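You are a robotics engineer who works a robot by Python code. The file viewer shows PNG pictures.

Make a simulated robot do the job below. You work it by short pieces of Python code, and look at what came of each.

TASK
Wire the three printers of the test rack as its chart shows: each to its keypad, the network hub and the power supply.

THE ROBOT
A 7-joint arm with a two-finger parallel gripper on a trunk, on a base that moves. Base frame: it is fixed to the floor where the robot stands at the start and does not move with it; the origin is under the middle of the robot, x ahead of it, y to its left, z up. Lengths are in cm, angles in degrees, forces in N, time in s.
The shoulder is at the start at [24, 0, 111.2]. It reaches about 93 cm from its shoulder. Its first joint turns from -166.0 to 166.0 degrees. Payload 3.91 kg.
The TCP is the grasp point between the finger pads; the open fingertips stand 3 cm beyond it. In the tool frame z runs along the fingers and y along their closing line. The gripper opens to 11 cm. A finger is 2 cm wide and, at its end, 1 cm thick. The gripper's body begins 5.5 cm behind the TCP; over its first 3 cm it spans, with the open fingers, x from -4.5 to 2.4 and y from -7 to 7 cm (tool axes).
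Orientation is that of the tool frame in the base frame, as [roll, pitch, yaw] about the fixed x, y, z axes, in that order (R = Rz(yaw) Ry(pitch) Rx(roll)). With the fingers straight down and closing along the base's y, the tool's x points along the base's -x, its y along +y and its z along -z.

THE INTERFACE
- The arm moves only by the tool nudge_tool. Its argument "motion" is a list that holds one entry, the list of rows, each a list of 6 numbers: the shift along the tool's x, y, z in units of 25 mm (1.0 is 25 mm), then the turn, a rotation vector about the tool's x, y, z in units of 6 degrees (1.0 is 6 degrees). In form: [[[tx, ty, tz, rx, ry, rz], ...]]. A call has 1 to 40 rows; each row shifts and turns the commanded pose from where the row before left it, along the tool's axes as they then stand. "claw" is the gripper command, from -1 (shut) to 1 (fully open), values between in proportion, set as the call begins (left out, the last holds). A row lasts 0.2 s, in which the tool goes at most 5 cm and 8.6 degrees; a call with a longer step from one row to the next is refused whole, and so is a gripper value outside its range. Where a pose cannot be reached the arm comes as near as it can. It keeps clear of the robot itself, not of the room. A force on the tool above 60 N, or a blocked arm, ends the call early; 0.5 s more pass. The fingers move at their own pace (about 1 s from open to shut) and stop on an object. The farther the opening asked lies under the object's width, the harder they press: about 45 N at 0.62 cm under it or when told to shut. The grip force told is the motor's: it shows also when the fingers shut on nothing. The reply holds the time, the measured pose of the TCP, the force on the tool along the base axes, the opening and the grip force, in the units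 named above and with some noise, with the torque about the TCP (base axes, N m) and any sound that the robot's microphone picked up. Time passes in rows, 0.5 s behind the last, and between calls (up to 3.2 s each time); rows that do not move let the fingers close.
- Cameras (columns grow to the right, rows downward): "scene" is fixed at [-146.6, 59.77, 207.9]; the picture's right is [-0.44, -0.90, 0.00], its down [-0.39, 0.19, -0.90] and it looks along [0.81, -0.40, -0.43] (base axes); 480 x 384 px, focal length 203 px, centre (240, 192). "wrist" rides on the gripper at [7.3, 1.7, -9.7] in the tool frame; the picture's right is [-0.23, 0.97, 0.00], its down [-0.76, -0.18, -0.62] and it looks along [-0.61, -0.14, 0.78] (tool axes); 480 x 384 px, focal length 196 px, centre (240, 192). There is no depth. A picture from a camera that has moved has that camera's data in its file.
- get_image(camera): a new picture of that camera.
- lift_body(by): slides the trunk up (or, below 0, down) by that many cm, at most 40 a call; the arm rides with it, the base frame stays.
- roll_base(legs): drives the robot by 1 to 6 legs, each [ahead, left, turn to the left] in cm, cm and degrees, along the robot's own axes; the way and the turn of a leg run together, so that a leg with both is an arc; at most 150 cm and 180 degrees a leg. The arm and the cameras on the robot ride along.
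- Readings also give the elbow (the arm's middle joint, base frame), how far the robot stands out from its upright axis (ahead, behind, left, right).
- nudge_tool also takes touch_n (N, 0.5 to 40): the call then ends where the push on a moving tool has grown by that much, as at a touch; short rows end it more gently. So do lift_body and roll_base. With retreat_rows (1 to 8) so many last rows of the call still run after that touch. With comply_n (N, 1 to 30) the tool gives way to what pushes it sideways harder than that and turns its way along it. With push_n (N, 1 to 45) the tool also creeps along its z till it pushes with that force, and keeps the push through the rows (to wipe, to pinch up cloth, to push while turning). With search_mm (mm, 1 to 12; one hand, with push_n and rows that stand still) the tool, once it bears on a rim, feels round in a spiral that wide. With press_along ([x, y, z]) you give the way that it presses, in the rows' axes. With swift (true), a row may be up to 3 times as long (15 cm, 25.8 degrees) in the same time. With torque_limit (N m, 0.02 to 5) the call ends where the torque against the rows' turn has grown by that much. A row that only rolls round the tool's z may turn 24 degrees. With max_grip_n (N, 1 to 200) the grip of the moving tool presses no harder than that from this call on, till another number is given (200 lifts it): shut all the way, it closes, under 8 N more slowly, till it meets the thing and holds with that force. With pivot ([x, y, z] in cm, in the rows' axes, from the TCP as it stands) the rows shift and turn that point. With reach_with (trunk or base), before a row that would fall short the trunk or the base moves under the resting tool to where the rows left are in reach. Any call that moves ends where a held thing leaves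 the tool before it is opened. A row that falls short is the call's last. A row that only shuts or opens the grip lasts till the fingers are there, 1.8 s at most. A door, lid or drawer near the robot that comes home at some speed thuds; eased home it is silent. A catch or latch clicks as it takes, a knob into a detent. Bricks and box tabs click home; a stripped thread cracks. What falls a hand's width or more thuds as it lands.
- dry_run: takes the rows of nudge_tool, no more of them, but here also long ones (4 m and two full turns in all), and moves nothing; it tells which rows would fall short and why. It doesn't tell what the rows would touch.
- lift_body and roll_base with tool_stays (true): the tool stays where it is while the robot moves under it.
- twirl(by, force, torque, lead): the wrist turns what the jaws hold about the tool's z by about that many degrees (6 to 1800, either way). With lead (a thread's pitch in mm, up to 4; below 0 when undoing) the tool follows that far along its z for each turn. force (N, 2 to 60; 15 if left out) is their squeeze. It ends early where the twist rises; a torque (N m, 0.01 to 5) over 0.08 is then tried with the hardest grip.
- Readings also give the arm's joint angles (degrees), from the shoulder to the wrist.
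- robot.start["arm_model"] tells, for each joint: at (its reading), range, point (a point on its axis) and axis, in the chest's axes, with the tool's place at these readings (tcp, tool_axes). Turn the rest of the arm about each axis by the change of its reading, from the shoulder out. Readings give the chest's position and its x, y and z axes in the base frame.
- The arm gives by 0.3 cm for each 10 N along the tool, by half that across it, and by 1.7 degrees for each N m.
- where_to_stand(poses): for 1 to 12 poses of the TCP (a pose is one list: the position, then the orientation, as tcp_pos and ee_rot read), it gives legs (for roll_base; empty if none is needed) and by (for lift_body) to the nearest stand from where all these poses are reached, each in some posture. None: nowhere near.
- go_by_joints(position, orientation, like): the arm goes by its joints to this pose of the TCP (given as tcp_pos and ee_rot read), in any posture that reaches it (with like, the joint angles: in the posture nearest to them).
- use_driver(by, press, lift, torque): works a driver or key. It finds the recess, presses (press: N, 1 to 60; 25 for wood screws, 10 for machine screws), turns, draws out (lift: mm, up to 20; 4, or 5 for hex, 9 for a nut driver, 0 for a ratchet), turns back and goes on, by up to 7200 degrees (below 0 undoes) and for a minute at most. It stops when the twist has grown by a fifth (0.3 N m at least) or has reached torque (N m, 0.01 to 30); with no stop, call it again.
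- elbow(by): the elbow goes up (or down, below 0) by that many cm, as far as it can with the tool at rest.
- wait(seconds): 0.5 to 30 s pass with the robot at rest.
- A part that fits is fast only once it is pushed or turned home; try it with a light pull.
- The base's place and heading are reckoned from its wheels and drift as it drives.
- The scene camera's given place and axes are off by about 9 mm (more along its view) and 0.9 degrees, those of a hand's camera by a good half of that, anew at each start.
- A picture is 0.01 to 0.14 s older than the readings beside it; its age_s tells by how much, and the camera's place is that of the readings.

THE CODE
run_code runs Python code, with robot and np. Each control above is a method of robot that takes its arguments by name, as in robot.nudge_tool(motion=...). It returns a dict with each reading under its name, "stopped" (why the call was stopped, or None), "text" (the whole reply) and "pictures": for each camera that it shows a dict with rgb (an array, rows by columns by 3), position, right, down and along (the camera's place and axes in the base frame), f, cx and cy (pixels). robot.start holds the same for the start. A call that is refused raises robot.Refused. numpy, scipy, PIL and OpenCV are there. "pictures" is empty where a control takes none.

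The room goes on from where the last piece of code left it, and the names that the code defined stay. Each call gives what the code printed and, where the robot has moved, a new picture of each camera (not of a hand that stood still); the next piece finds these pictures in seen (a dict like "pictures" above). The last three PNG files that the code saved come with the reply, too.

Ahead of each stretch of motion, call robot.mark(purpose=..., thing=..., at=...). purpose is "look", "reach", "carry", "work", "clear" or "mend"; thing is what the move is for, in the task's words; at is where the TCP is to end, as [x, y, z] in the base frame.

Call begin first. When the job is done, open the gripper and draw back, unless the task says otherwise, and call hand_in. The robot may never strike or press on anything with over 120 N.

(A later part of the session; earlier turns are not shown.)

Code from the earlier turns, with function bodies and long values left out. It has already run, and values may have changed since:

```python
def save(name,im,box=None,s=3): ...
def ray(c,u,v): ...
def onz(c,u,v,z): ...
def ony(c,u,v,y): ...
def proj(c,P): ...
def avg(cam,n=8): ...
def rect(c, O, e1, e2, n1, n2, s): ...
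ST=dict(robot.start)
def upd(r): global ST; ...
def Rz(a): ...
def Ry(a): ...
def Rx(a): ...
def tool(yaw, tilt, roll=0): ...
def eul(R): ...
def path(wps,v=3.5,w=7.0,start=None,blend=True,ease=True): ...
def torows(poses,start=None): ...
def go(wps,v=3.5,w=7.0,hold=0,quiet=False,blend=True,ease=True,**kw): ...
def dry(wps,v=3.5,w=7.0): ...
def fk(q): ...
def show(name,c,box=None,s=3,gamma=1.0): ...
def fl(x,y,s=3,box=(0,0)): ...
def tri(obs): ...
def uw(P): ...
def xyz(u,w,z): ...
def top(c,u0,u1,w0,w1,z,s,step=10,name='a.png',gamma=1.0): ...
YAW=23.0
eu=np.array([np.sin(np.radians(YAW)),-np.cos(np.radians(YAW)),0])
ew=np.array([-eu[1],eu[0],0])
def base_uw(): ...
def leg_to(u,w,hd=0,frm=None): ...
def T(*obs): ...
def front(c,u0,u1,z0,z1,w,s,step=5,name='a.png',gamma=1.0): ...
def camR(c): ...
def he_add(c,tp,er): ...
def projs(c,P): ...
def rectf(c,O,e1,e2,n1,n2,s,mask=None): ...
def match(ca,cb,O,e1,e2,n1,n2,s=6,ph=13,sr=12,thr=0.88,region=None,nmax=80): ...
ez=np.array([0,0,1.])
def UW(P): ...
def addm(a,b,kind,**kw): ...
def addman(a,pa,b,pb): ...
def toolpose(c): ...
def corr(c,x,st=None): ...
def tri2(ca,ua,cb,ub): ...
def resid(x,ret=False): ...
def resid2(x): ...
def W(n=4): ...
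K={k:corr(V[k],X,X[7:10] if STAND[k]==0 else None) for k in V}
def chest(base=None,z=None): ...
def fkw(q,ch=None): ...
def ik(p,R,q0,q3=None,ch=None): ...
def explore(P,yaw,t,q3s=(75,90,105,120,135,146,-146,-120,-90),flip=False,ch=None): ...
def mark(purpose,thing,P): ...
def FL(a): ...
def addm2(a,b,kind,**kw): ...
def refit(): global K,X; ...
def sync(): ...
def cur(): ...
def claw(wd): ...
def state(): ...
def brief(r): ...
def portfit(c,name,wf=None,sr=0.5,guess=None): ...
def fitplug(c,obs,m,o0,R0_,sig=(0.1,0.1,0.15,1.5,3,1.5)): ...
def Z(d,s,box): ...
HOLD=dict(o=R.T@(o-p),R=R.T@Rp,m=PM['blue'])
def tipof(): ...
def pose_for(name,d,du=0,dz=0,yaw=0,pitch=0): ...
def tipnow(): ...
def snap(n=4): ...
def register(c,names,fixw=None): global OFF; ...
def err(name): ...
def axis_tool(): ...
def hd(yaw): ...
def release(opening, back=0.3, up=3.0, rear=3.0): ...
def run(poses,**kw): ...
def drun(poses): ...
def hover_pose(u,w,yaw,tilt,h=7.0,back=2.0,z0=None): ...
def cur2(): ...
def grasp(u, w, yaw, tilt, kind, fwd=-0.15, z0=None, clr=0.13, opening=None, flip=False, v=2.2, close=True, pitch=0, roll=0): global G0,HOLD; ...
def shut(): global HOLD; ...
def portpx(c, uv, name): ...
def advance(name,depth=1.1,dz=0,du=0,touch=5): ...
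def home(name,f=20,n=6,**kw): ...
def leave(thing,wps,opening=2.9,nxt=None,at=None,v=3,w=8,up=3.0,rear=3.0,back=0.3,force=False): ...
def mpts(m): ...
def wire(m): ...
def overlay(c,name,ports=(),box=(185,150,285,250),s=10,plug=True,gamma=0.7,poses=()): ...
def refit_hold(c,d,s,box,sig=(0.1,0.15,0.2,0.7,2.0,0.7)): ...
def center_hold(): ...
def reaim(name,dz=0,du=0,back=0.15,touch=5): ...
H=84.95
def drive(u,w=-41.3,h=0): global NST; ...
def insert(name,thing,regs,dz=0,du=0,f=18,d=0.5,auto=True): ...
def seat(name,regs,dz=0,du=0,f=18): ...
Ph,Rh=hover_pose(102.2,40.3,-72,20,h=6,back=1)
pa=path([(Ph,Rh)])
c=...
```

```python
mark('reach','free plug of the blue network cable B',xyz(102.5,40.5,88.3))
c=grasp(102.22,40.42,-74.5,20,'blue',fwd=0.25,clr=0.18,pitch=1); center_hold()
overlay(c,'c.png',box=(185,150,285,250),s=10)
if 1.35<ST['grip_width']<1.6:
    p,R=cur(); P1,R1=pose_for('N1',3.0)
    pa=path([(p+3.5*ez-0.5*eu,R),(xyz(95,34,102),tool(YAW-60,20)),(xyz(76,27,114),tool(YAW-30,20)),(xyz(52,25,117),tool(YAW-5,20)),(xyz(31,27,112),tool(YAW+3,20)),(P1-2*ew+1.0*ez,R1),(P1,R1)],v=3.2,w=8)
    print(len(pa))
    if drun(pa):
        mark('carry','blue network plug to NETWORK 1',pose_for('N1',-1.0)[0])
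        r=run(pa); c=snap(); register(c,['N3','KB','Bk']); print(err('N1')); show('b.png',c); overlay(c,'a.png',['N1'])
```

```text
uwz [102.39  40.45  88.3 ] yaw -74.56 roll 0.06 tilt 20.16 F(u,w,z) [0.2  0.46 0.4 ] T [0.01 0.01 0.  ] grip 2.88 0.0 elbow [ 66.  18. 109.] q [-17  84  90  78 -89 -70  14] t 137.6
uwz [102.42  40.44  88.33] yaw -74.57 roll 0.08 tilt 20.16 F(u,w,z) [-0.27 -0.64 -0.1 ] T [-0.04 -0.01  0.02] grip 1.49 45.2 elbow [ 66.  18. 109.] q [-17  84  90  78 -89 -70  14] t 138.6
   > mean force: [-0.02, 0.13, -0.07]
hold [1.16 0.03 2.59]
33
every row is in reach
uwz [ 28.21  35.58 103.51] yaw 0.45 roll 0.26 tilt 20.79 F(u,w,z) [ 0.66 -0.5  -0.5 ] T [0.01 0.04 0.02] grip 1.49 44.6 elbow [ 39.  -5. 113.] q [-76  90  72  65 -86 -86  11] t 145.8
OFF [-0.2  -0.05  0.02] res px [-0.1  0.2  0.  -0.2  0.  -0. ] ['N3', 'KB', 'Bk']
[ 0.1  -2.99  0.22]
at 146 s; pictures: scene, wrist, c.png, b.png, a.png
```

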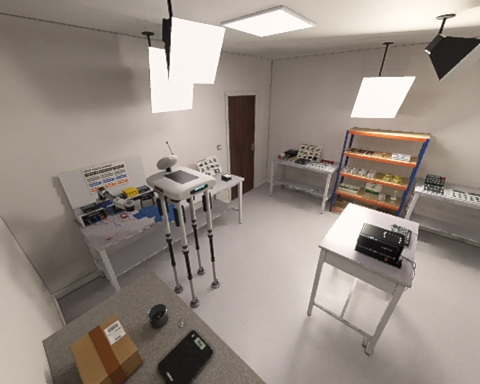

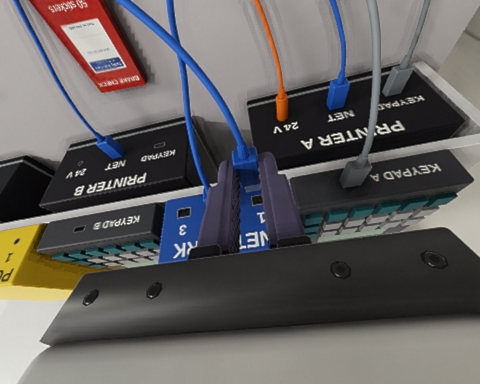

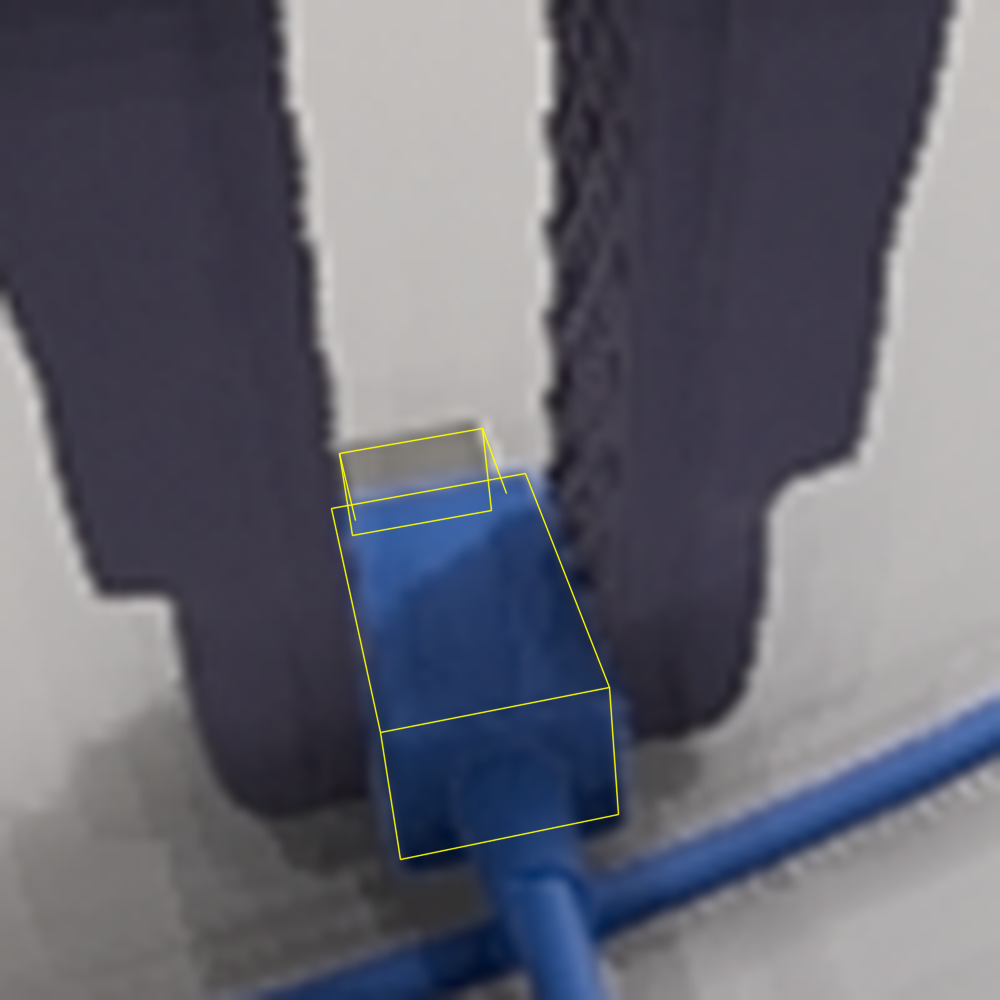

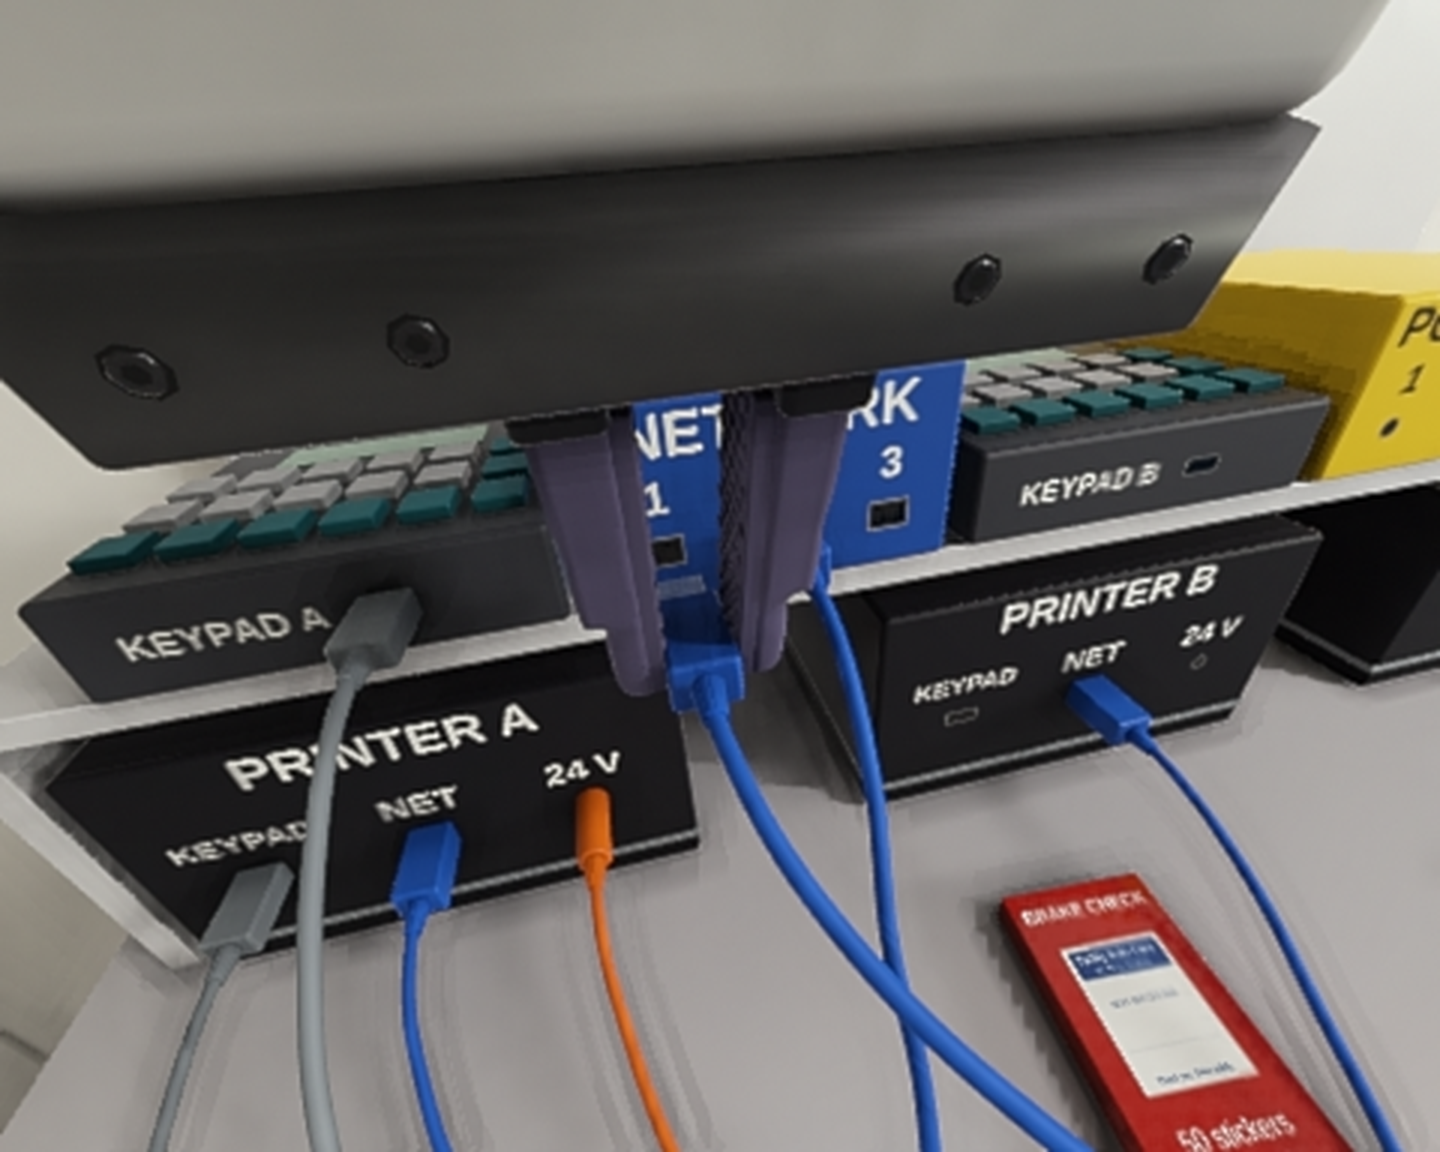

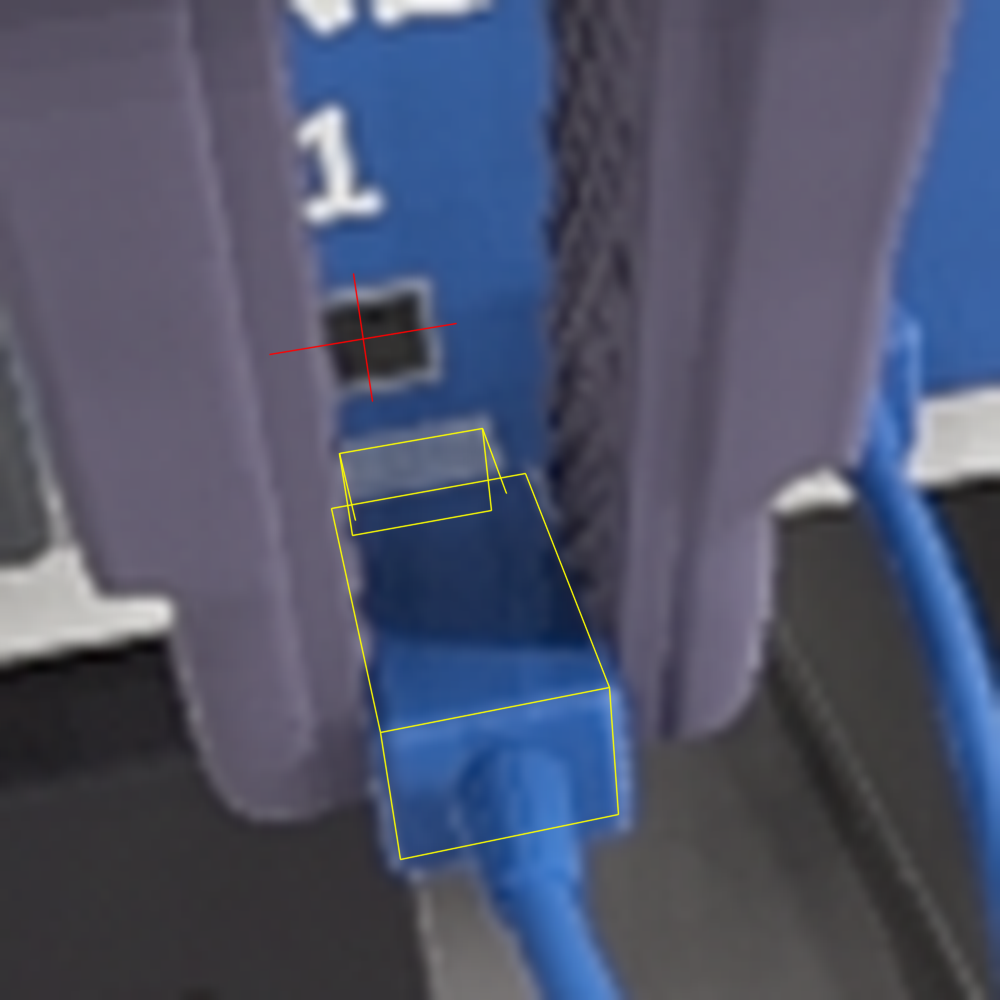

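```python
refit_hold(c,dict(tTR=(484,420),TFR=(527,470),TRR=(618,688),TRL=(383,735),BRL=(400,869),BRR=(626,823)),10,(185,150),sig=(0.12,0.05,0.15,0.5,1.5,0.5))
c=insert('N1','blue network plug into NETWORK 1',['N3','KB','Bk'],dz=0.02)
S=avg('scene',8); top(S,0,70,-8,44,H+0.5,16,step=5,name='c.png');
```

```text
fit d(f,l,v,roll,pitch-down,yaw) [-0.14 -0.01  0.08  0.04 -0.84  0.07] res px [-0.  -0.4 -0.1  0.   0.3 -0.3 -0.1 -0.2 -0.3  0.5  0.2  0.5]
hold [ 1.26 -0.05  2.46] tilt for level plug 20.3 side 0.1
OFF [-0.17 -0.01 -0.03] res px [-0.   0.1  0.  -0.  -0.  -0.1] ['N3', 'KB', 'Bk']
near [ 0.13 -0.44 -0.05]
uwz [ 28.13  39.2  103.19] yaw -0.29 roll -0.23 tilt 20.28 F(u,w,z) [-0.2   1.82 -0.8 ] T [ 0.05 -0.02  0.01] grip 1.49 45.0 elbow [ 41.  -1. 113.] q [-68  91  72  54 -85 -86  15] t 148.5
stopped in row 5: the force on the tool  []
OFF [-0.07 -0.03  0.1 ] res px [-0.1  0.2  0.1 -0.1  0.  -0.2] ['N3', 'KB', 'Bk']
touch [-0.04  0.44 -0.09]
uwz [ 27.98  39.83 103.19] yaw -0.19 roll -0.49 tilt 19.00 F(u,w,z) [  5.19 -15.67  -2.8 ] T [-0.44 -0.13 -0.06] grip 1.49 45.1 elbow [ 42.   1. 114.] q [-65  92  72  49 -85 -87  17] t 150.0
   > mean force: [-7.04, -6.62, -2.59]
   > heard: snap
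err [-0.18  1.02 -0.16]
OFF [-0.18 -0.08  0.01] res px [-0.2  0.1 -0.1 -0.2  0.4  0.2] ['N3', 'KB', 'Bk']
home [-0.07  1.07 -0.07]
at 150 s; pictures: scene, wrist, b.png, a.png, c.png
```

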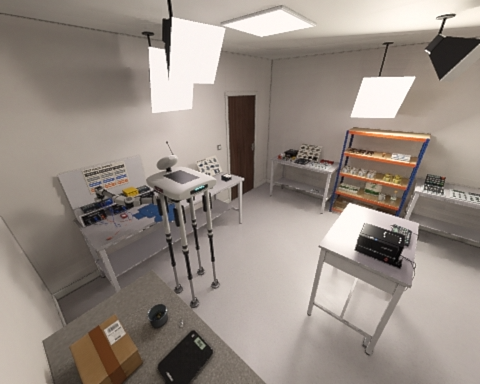

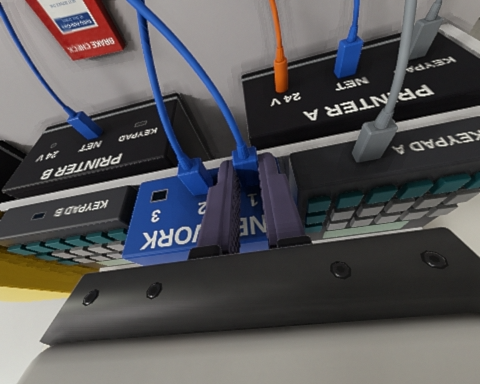

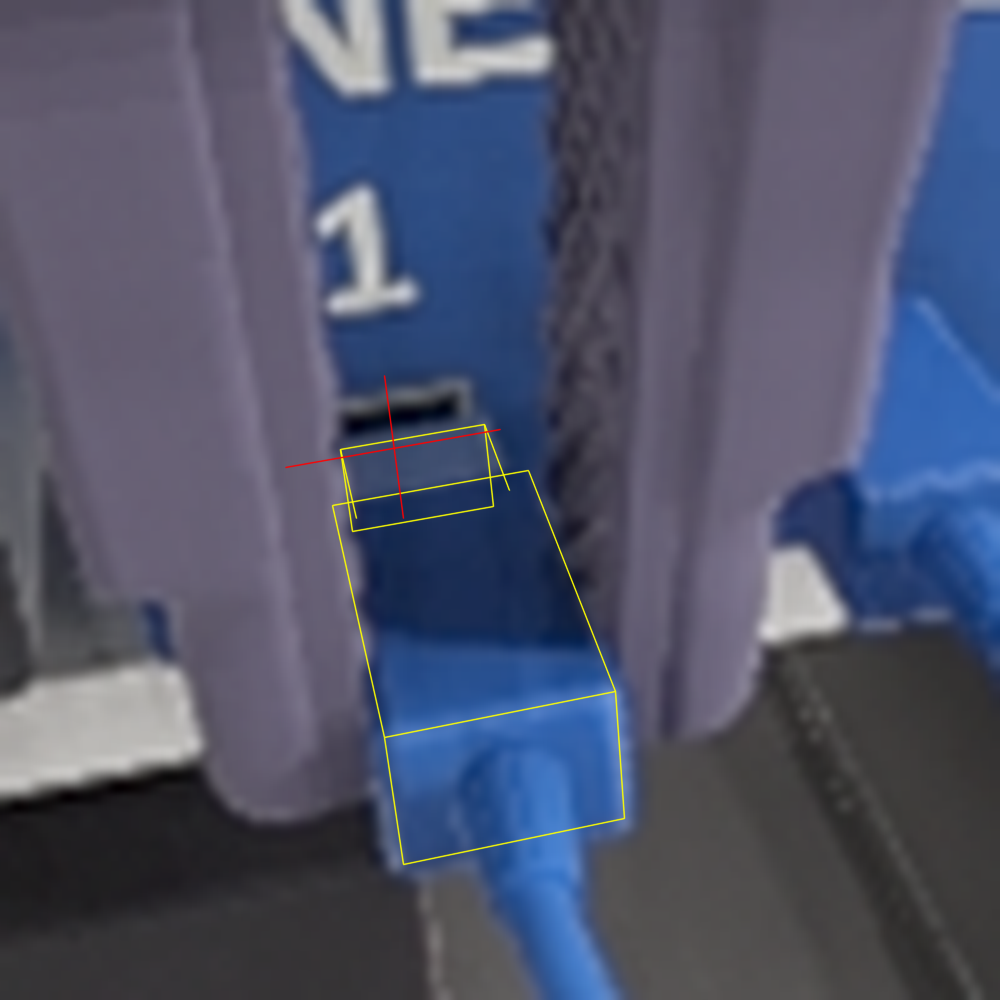

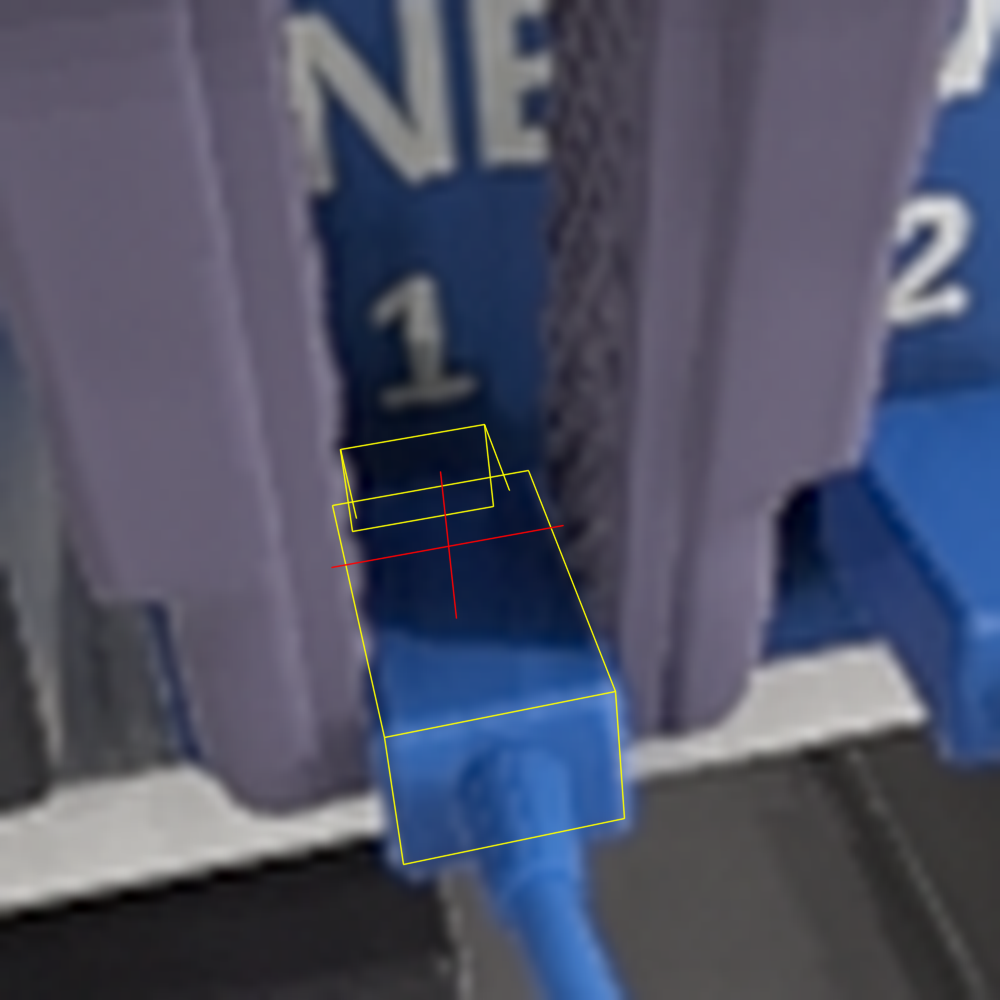

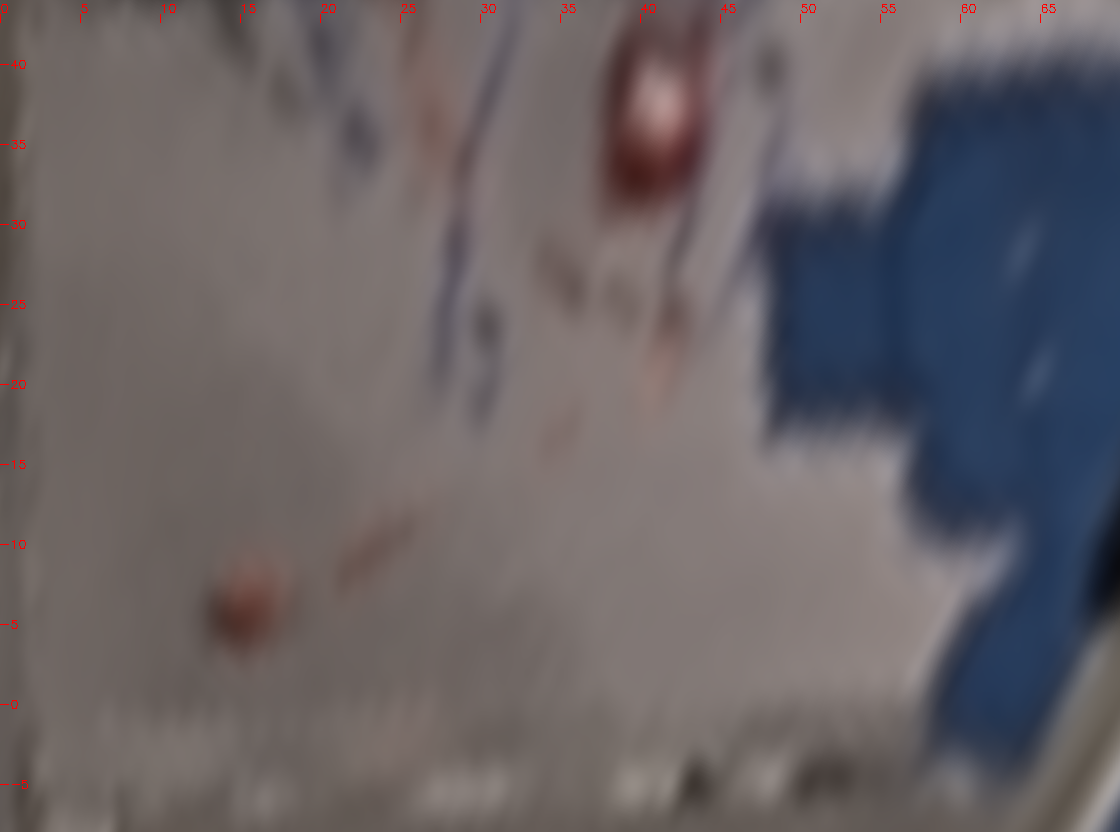

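```python
top(K[3],100,140,-6,30,H+0.57,28,step=2,name='a.png')
def brs(P,yaw,t,bu,q3s=(70,85,100,115,130),bw=-41.3,flip=False):
    R=tool(YAW+yaw,t)@(Rz(180) if flip else np.eye(3)); ch=chest((bu,bw,0))
    for q3 in q3s:
        best=None
        for q7 in(-120,0,120):
            qq,e=ik(xyz(*P),R,[-70,100,q3,90,-90,-70,q7],q3,ch)
            if best is None or e<best[1]: best=(qq,e)
        if best[1]<0.05: print('   ',bu,best[0].round(0),'elbow',uw(fkw(best[0],ch)[2][3]).round(0))
for bu in(125,140,150): brs((113,7,88.2),135,30,bu)
```

```text
125 [ -78.   87.  100.  138.  -89. -114.  162.] elbow [ 91.  -6. 109.]
    125 [ -68.  118.  115.  138. -102.  -82.  166.] elbow [ 96.  -2. 127.]
    140 [ -96.   90.  100.  129.  -78. -111. -167.] elbow [104. -18. 111.]
    140 [ -88.  116.  115.  129.  -91.  -85. -170.] elbow [107. -13. 126.]
    150 [-102.   92.  100.  117.  -72. -107. -150.] elbow [114. -21. 112.]
    150 [ -95.  113.  115.  117.  -86.  -85. -154.] elbow [116. -17. 124.]
at 150 s; pictures: a.png
```

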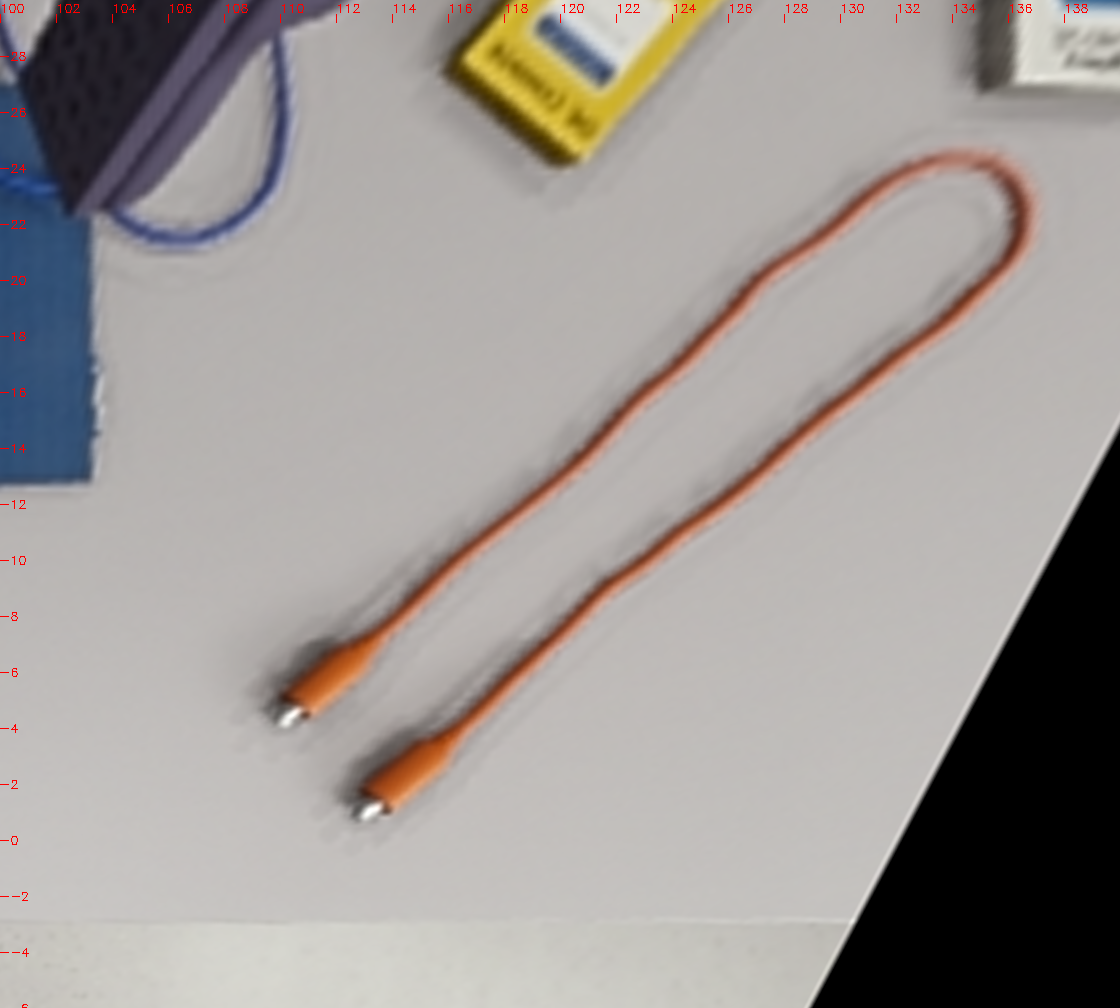

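```python
pre,w1=release(2.3,back=0.3,up=4,rear=1.5)
pa=path([w1,(xyz(33,28,111),tool(YAW+15,20)),(xyz(36,20,110),tool(YAW+45,22))],v=3,w=8,start=pre[-1])
if drun(pre+pa):
    mark('clear','blue network plug at NETWORK 1',pa[-1][0]); r=run(pre+pa,claw=claw(2.3))
    c=snap(); show('c.png',c)
    mark('reach','orange power cable for printer B',xyz(112.6,6.6,88.2))
    drive(150)
    Ph,Rh=hover_pose(112.6,6.6,131,27,h=7,back=2)
    pa=path([(xyz(114,13,102),tool(YAW+95,25)),(Ph,Rh)],v=3,w=8)
    if drun(pa):
        r=run(pa,claw=claw(2.7)); c=snap(); show('a.png',c); top(c,105,120,-2,13,H+0.57,70,step=1,name='b.png')
```

```text
every row is in reach
uwz [ 35.93  20.41 109.58] yaw 44.91 roll -0.80 tilt 23.29 F(u,w,z) [0.25 0.33 0.1 ] T [ 0.01 -0.03 -0.01] grip 2.33 0.1 elbow [ 37. -19. 115.] q [-98  93  67 109 -82 -97 -54] t 153.3
uwz [114.05  20.61 109.56] yaw 44.47 roll -0.82 tilt 23.25 F(u,w,z) [-0.2  0.3 -0.3] T [-0.    0.02  0.01] grip 2.33 0.1 elbow [115. -18. 115.] q [-98  93  67 109 -82 -97 -54] t 159.7
base [150.52 -41.02  -0.4 ]
every row is in reach
uwz [114.32   7.97  95.09] yaw 130.83 roll 0.21 tilt 27.24 F(u,w,z) [ 0.75 -0.54 -0.1 ] T [-0.01 -0.01  0.01] grip 2.72 0.0 elbow [116. -21. 120.] q [-102  104   96  118  -85 -101 -146] t 162.5
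at 163 s; pictures: scene, wrist, c.png, a.png, b.png
```

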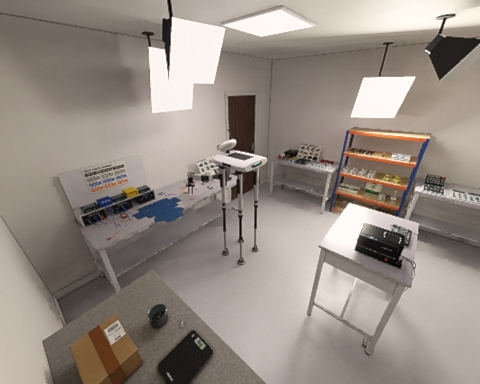

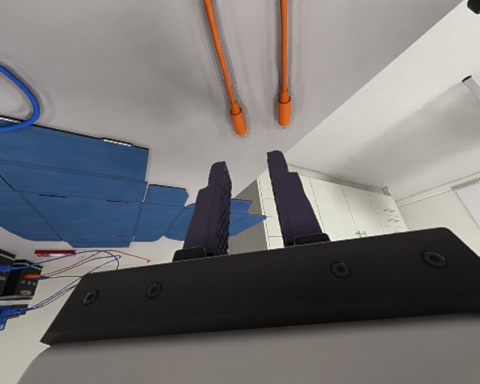

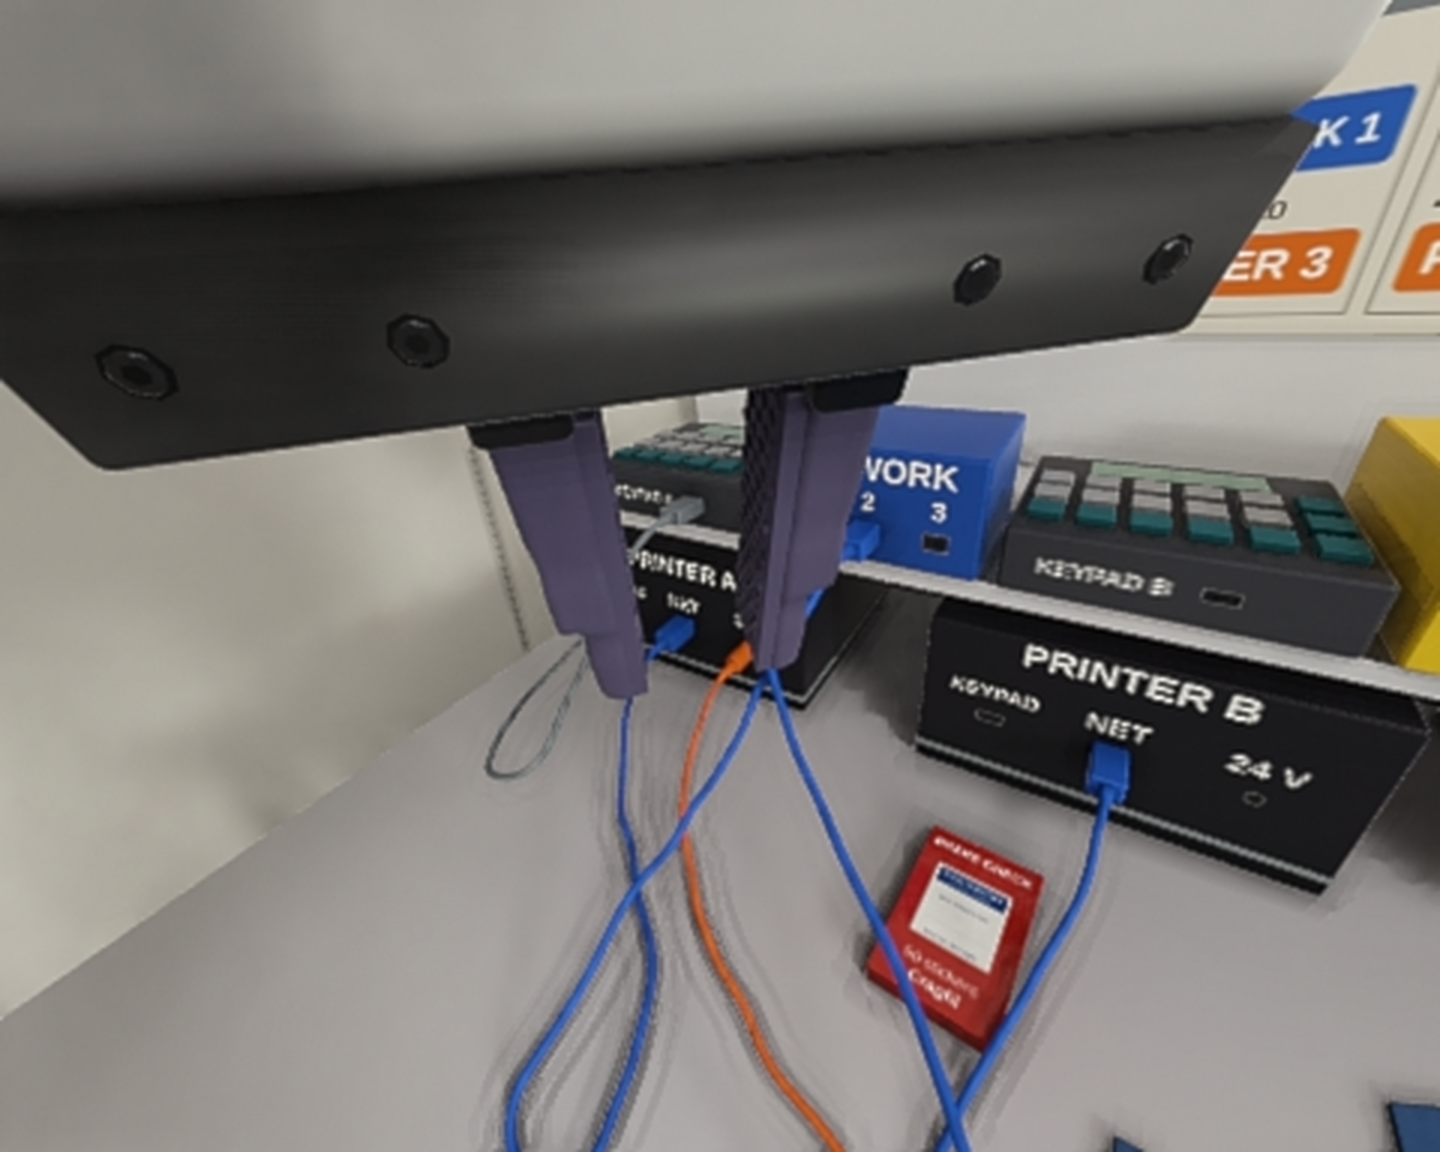

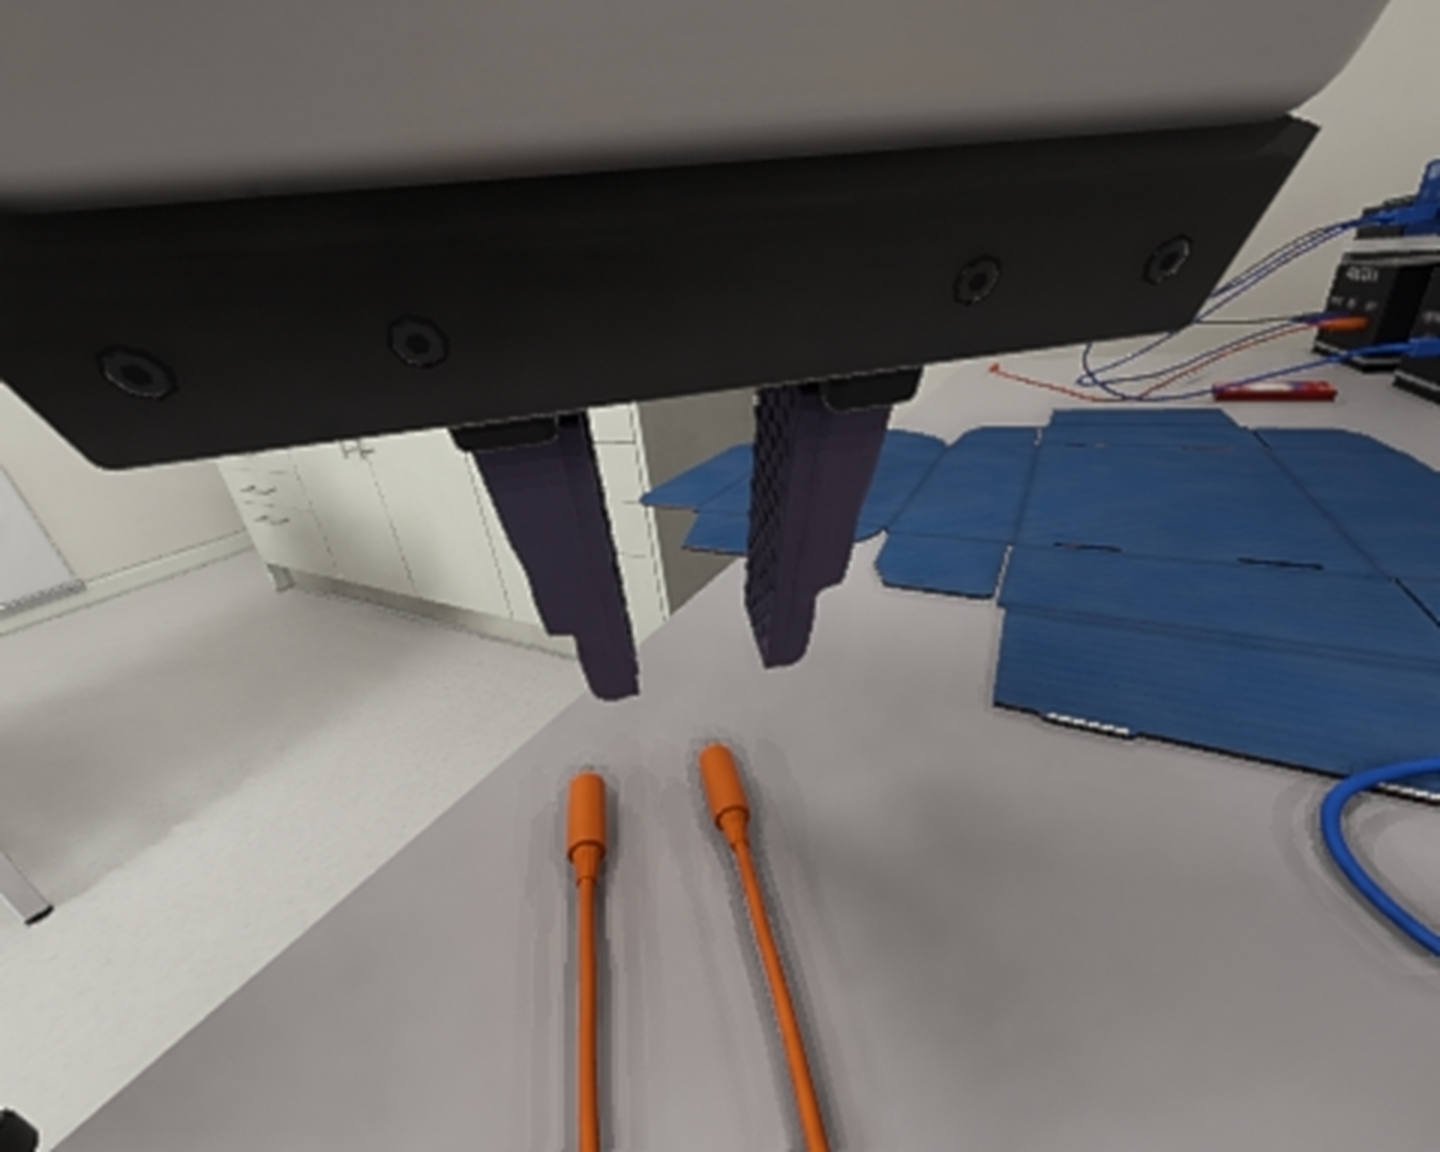

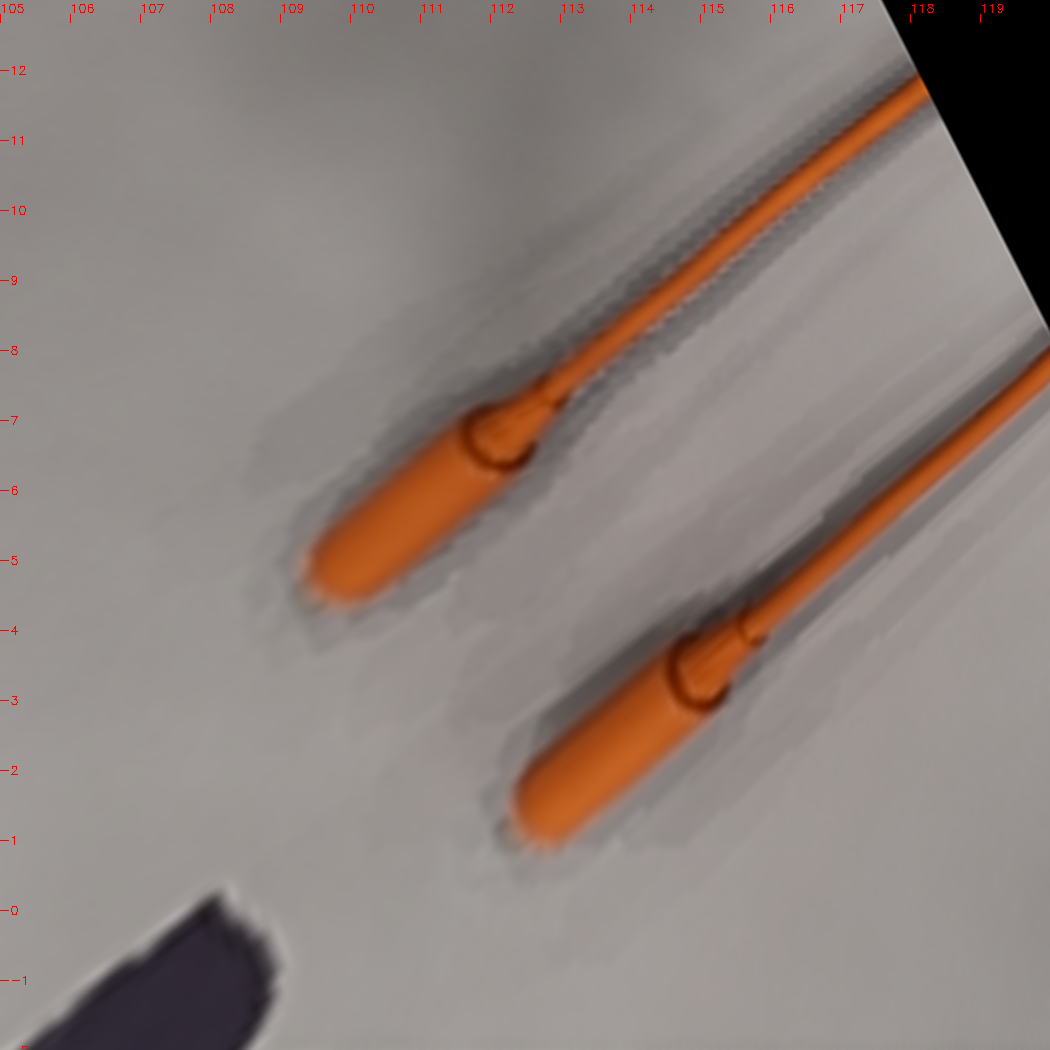

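```python
c=grasp(112.12,6.8,130.2,27,'orange',fwd=0.05,clr=0.1); center_hold()
overlay(c,'c.png',box=(185,150,285,250),s=10)
if 0.85<ST['grip_width']<1.25:
    p,R=cur()
    pa=path([(p+3*ez,R),(xyz(110,11,97),tool(YAW+105,27)),(xyz(109,18,100),tool(YAW+72,27))],v=3,w=8)
    if drun(pa):
        mark('carry','orange power plug to printer B 24 V',pose_for('Bp',-0.8)[0])
        r=run(pa); drive(92)
        P1,R1=pose_for('Bp',3.0)
        pa=path([(xyz(52.5,28,96),tool(YAW+20,27)),(P1-1.5*ew+0.3*ez,R1),(P1,R1)],v=2.6,w=8)
        if drun(pa):
            r=run(pa); c=snap(); show('b.png',c)
            for n in('Bk','Ck','Cn','Cp'): print(n,portfit(c,n,sr=0.9))
            overlay(c,'a.png',['Bp'])
```

```text
uwz [111.98   6.61  88.17] yaw 130.41 roll -0.30 tilt 26.68 F(u,w,z) [-0.22 -0.01  0.7 ] T [0.03 0.01 0.02] grip 2.72 0.0 elbow [115. -22. 116.] q [-104   99  104  117  -76  -95 -144] t 164.0
uwz [111.97   6.61  88.17] yaw 130.41 roll -0.30 tilt 26.68 F(u,w,z) [0.1 0.5 0.5] T [-0.04  0.02 -0.01] grip 1.02 44.8 elbow [115. -22. 116.] q [-104   99  104  117  -76  -95 -144] t 164.7
   > mean force: [0.22, 0.02, 0.2]
hold [ 1.4  -0.04  2.25]
every row is in reach
uwz [108.89  18.13 100.11] yaw 71.77 roll 0.13 tilt 27.30 F(u,w,z) [ 0.33 -0.25  0.9 ] T [ 0.02  0.02 -0.03] grip 1.02 45.2 elbow [116. -21. 120.] q [-102  104   89  111  -76  -82  -83] t 167.1
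uwz [ 49.67  17.67 100.13] yaw 71.98 roll 0.40 tilt 26.94 F(u,w,z) [ 0.42 -0.29 -0.7 ] T [ 0.    0.01 -0.02] grip 1.02 45.3 elbow [ 57. -21. 120.] q [-102  104   89  111  -77  -82  -83] t 172.4
base [ 91.89 -41.19  -0.2 ]
every row is in reach
uwz [51.92 35.79 92.5 ] yaw -0.05 roll -0.07 tilt 26.90 F(u,w,z) [0.29 0.42 0.3 ] T [-0.   -0.03  0.05] grip 1.02 45.1 elbow [ 56.  -9. 111.] q [-83  90  90  81 -91 -63   2] t 175.2
Bk [39.73 90.04  0.9 ]
Ck [67.27 90.06  0.94]
Cn [73.2  90.06  0.82]
Cp [79.25 90.06  0.32]
at 175 s; pictures: scene, wrist, c.png, b.png, a.png
```

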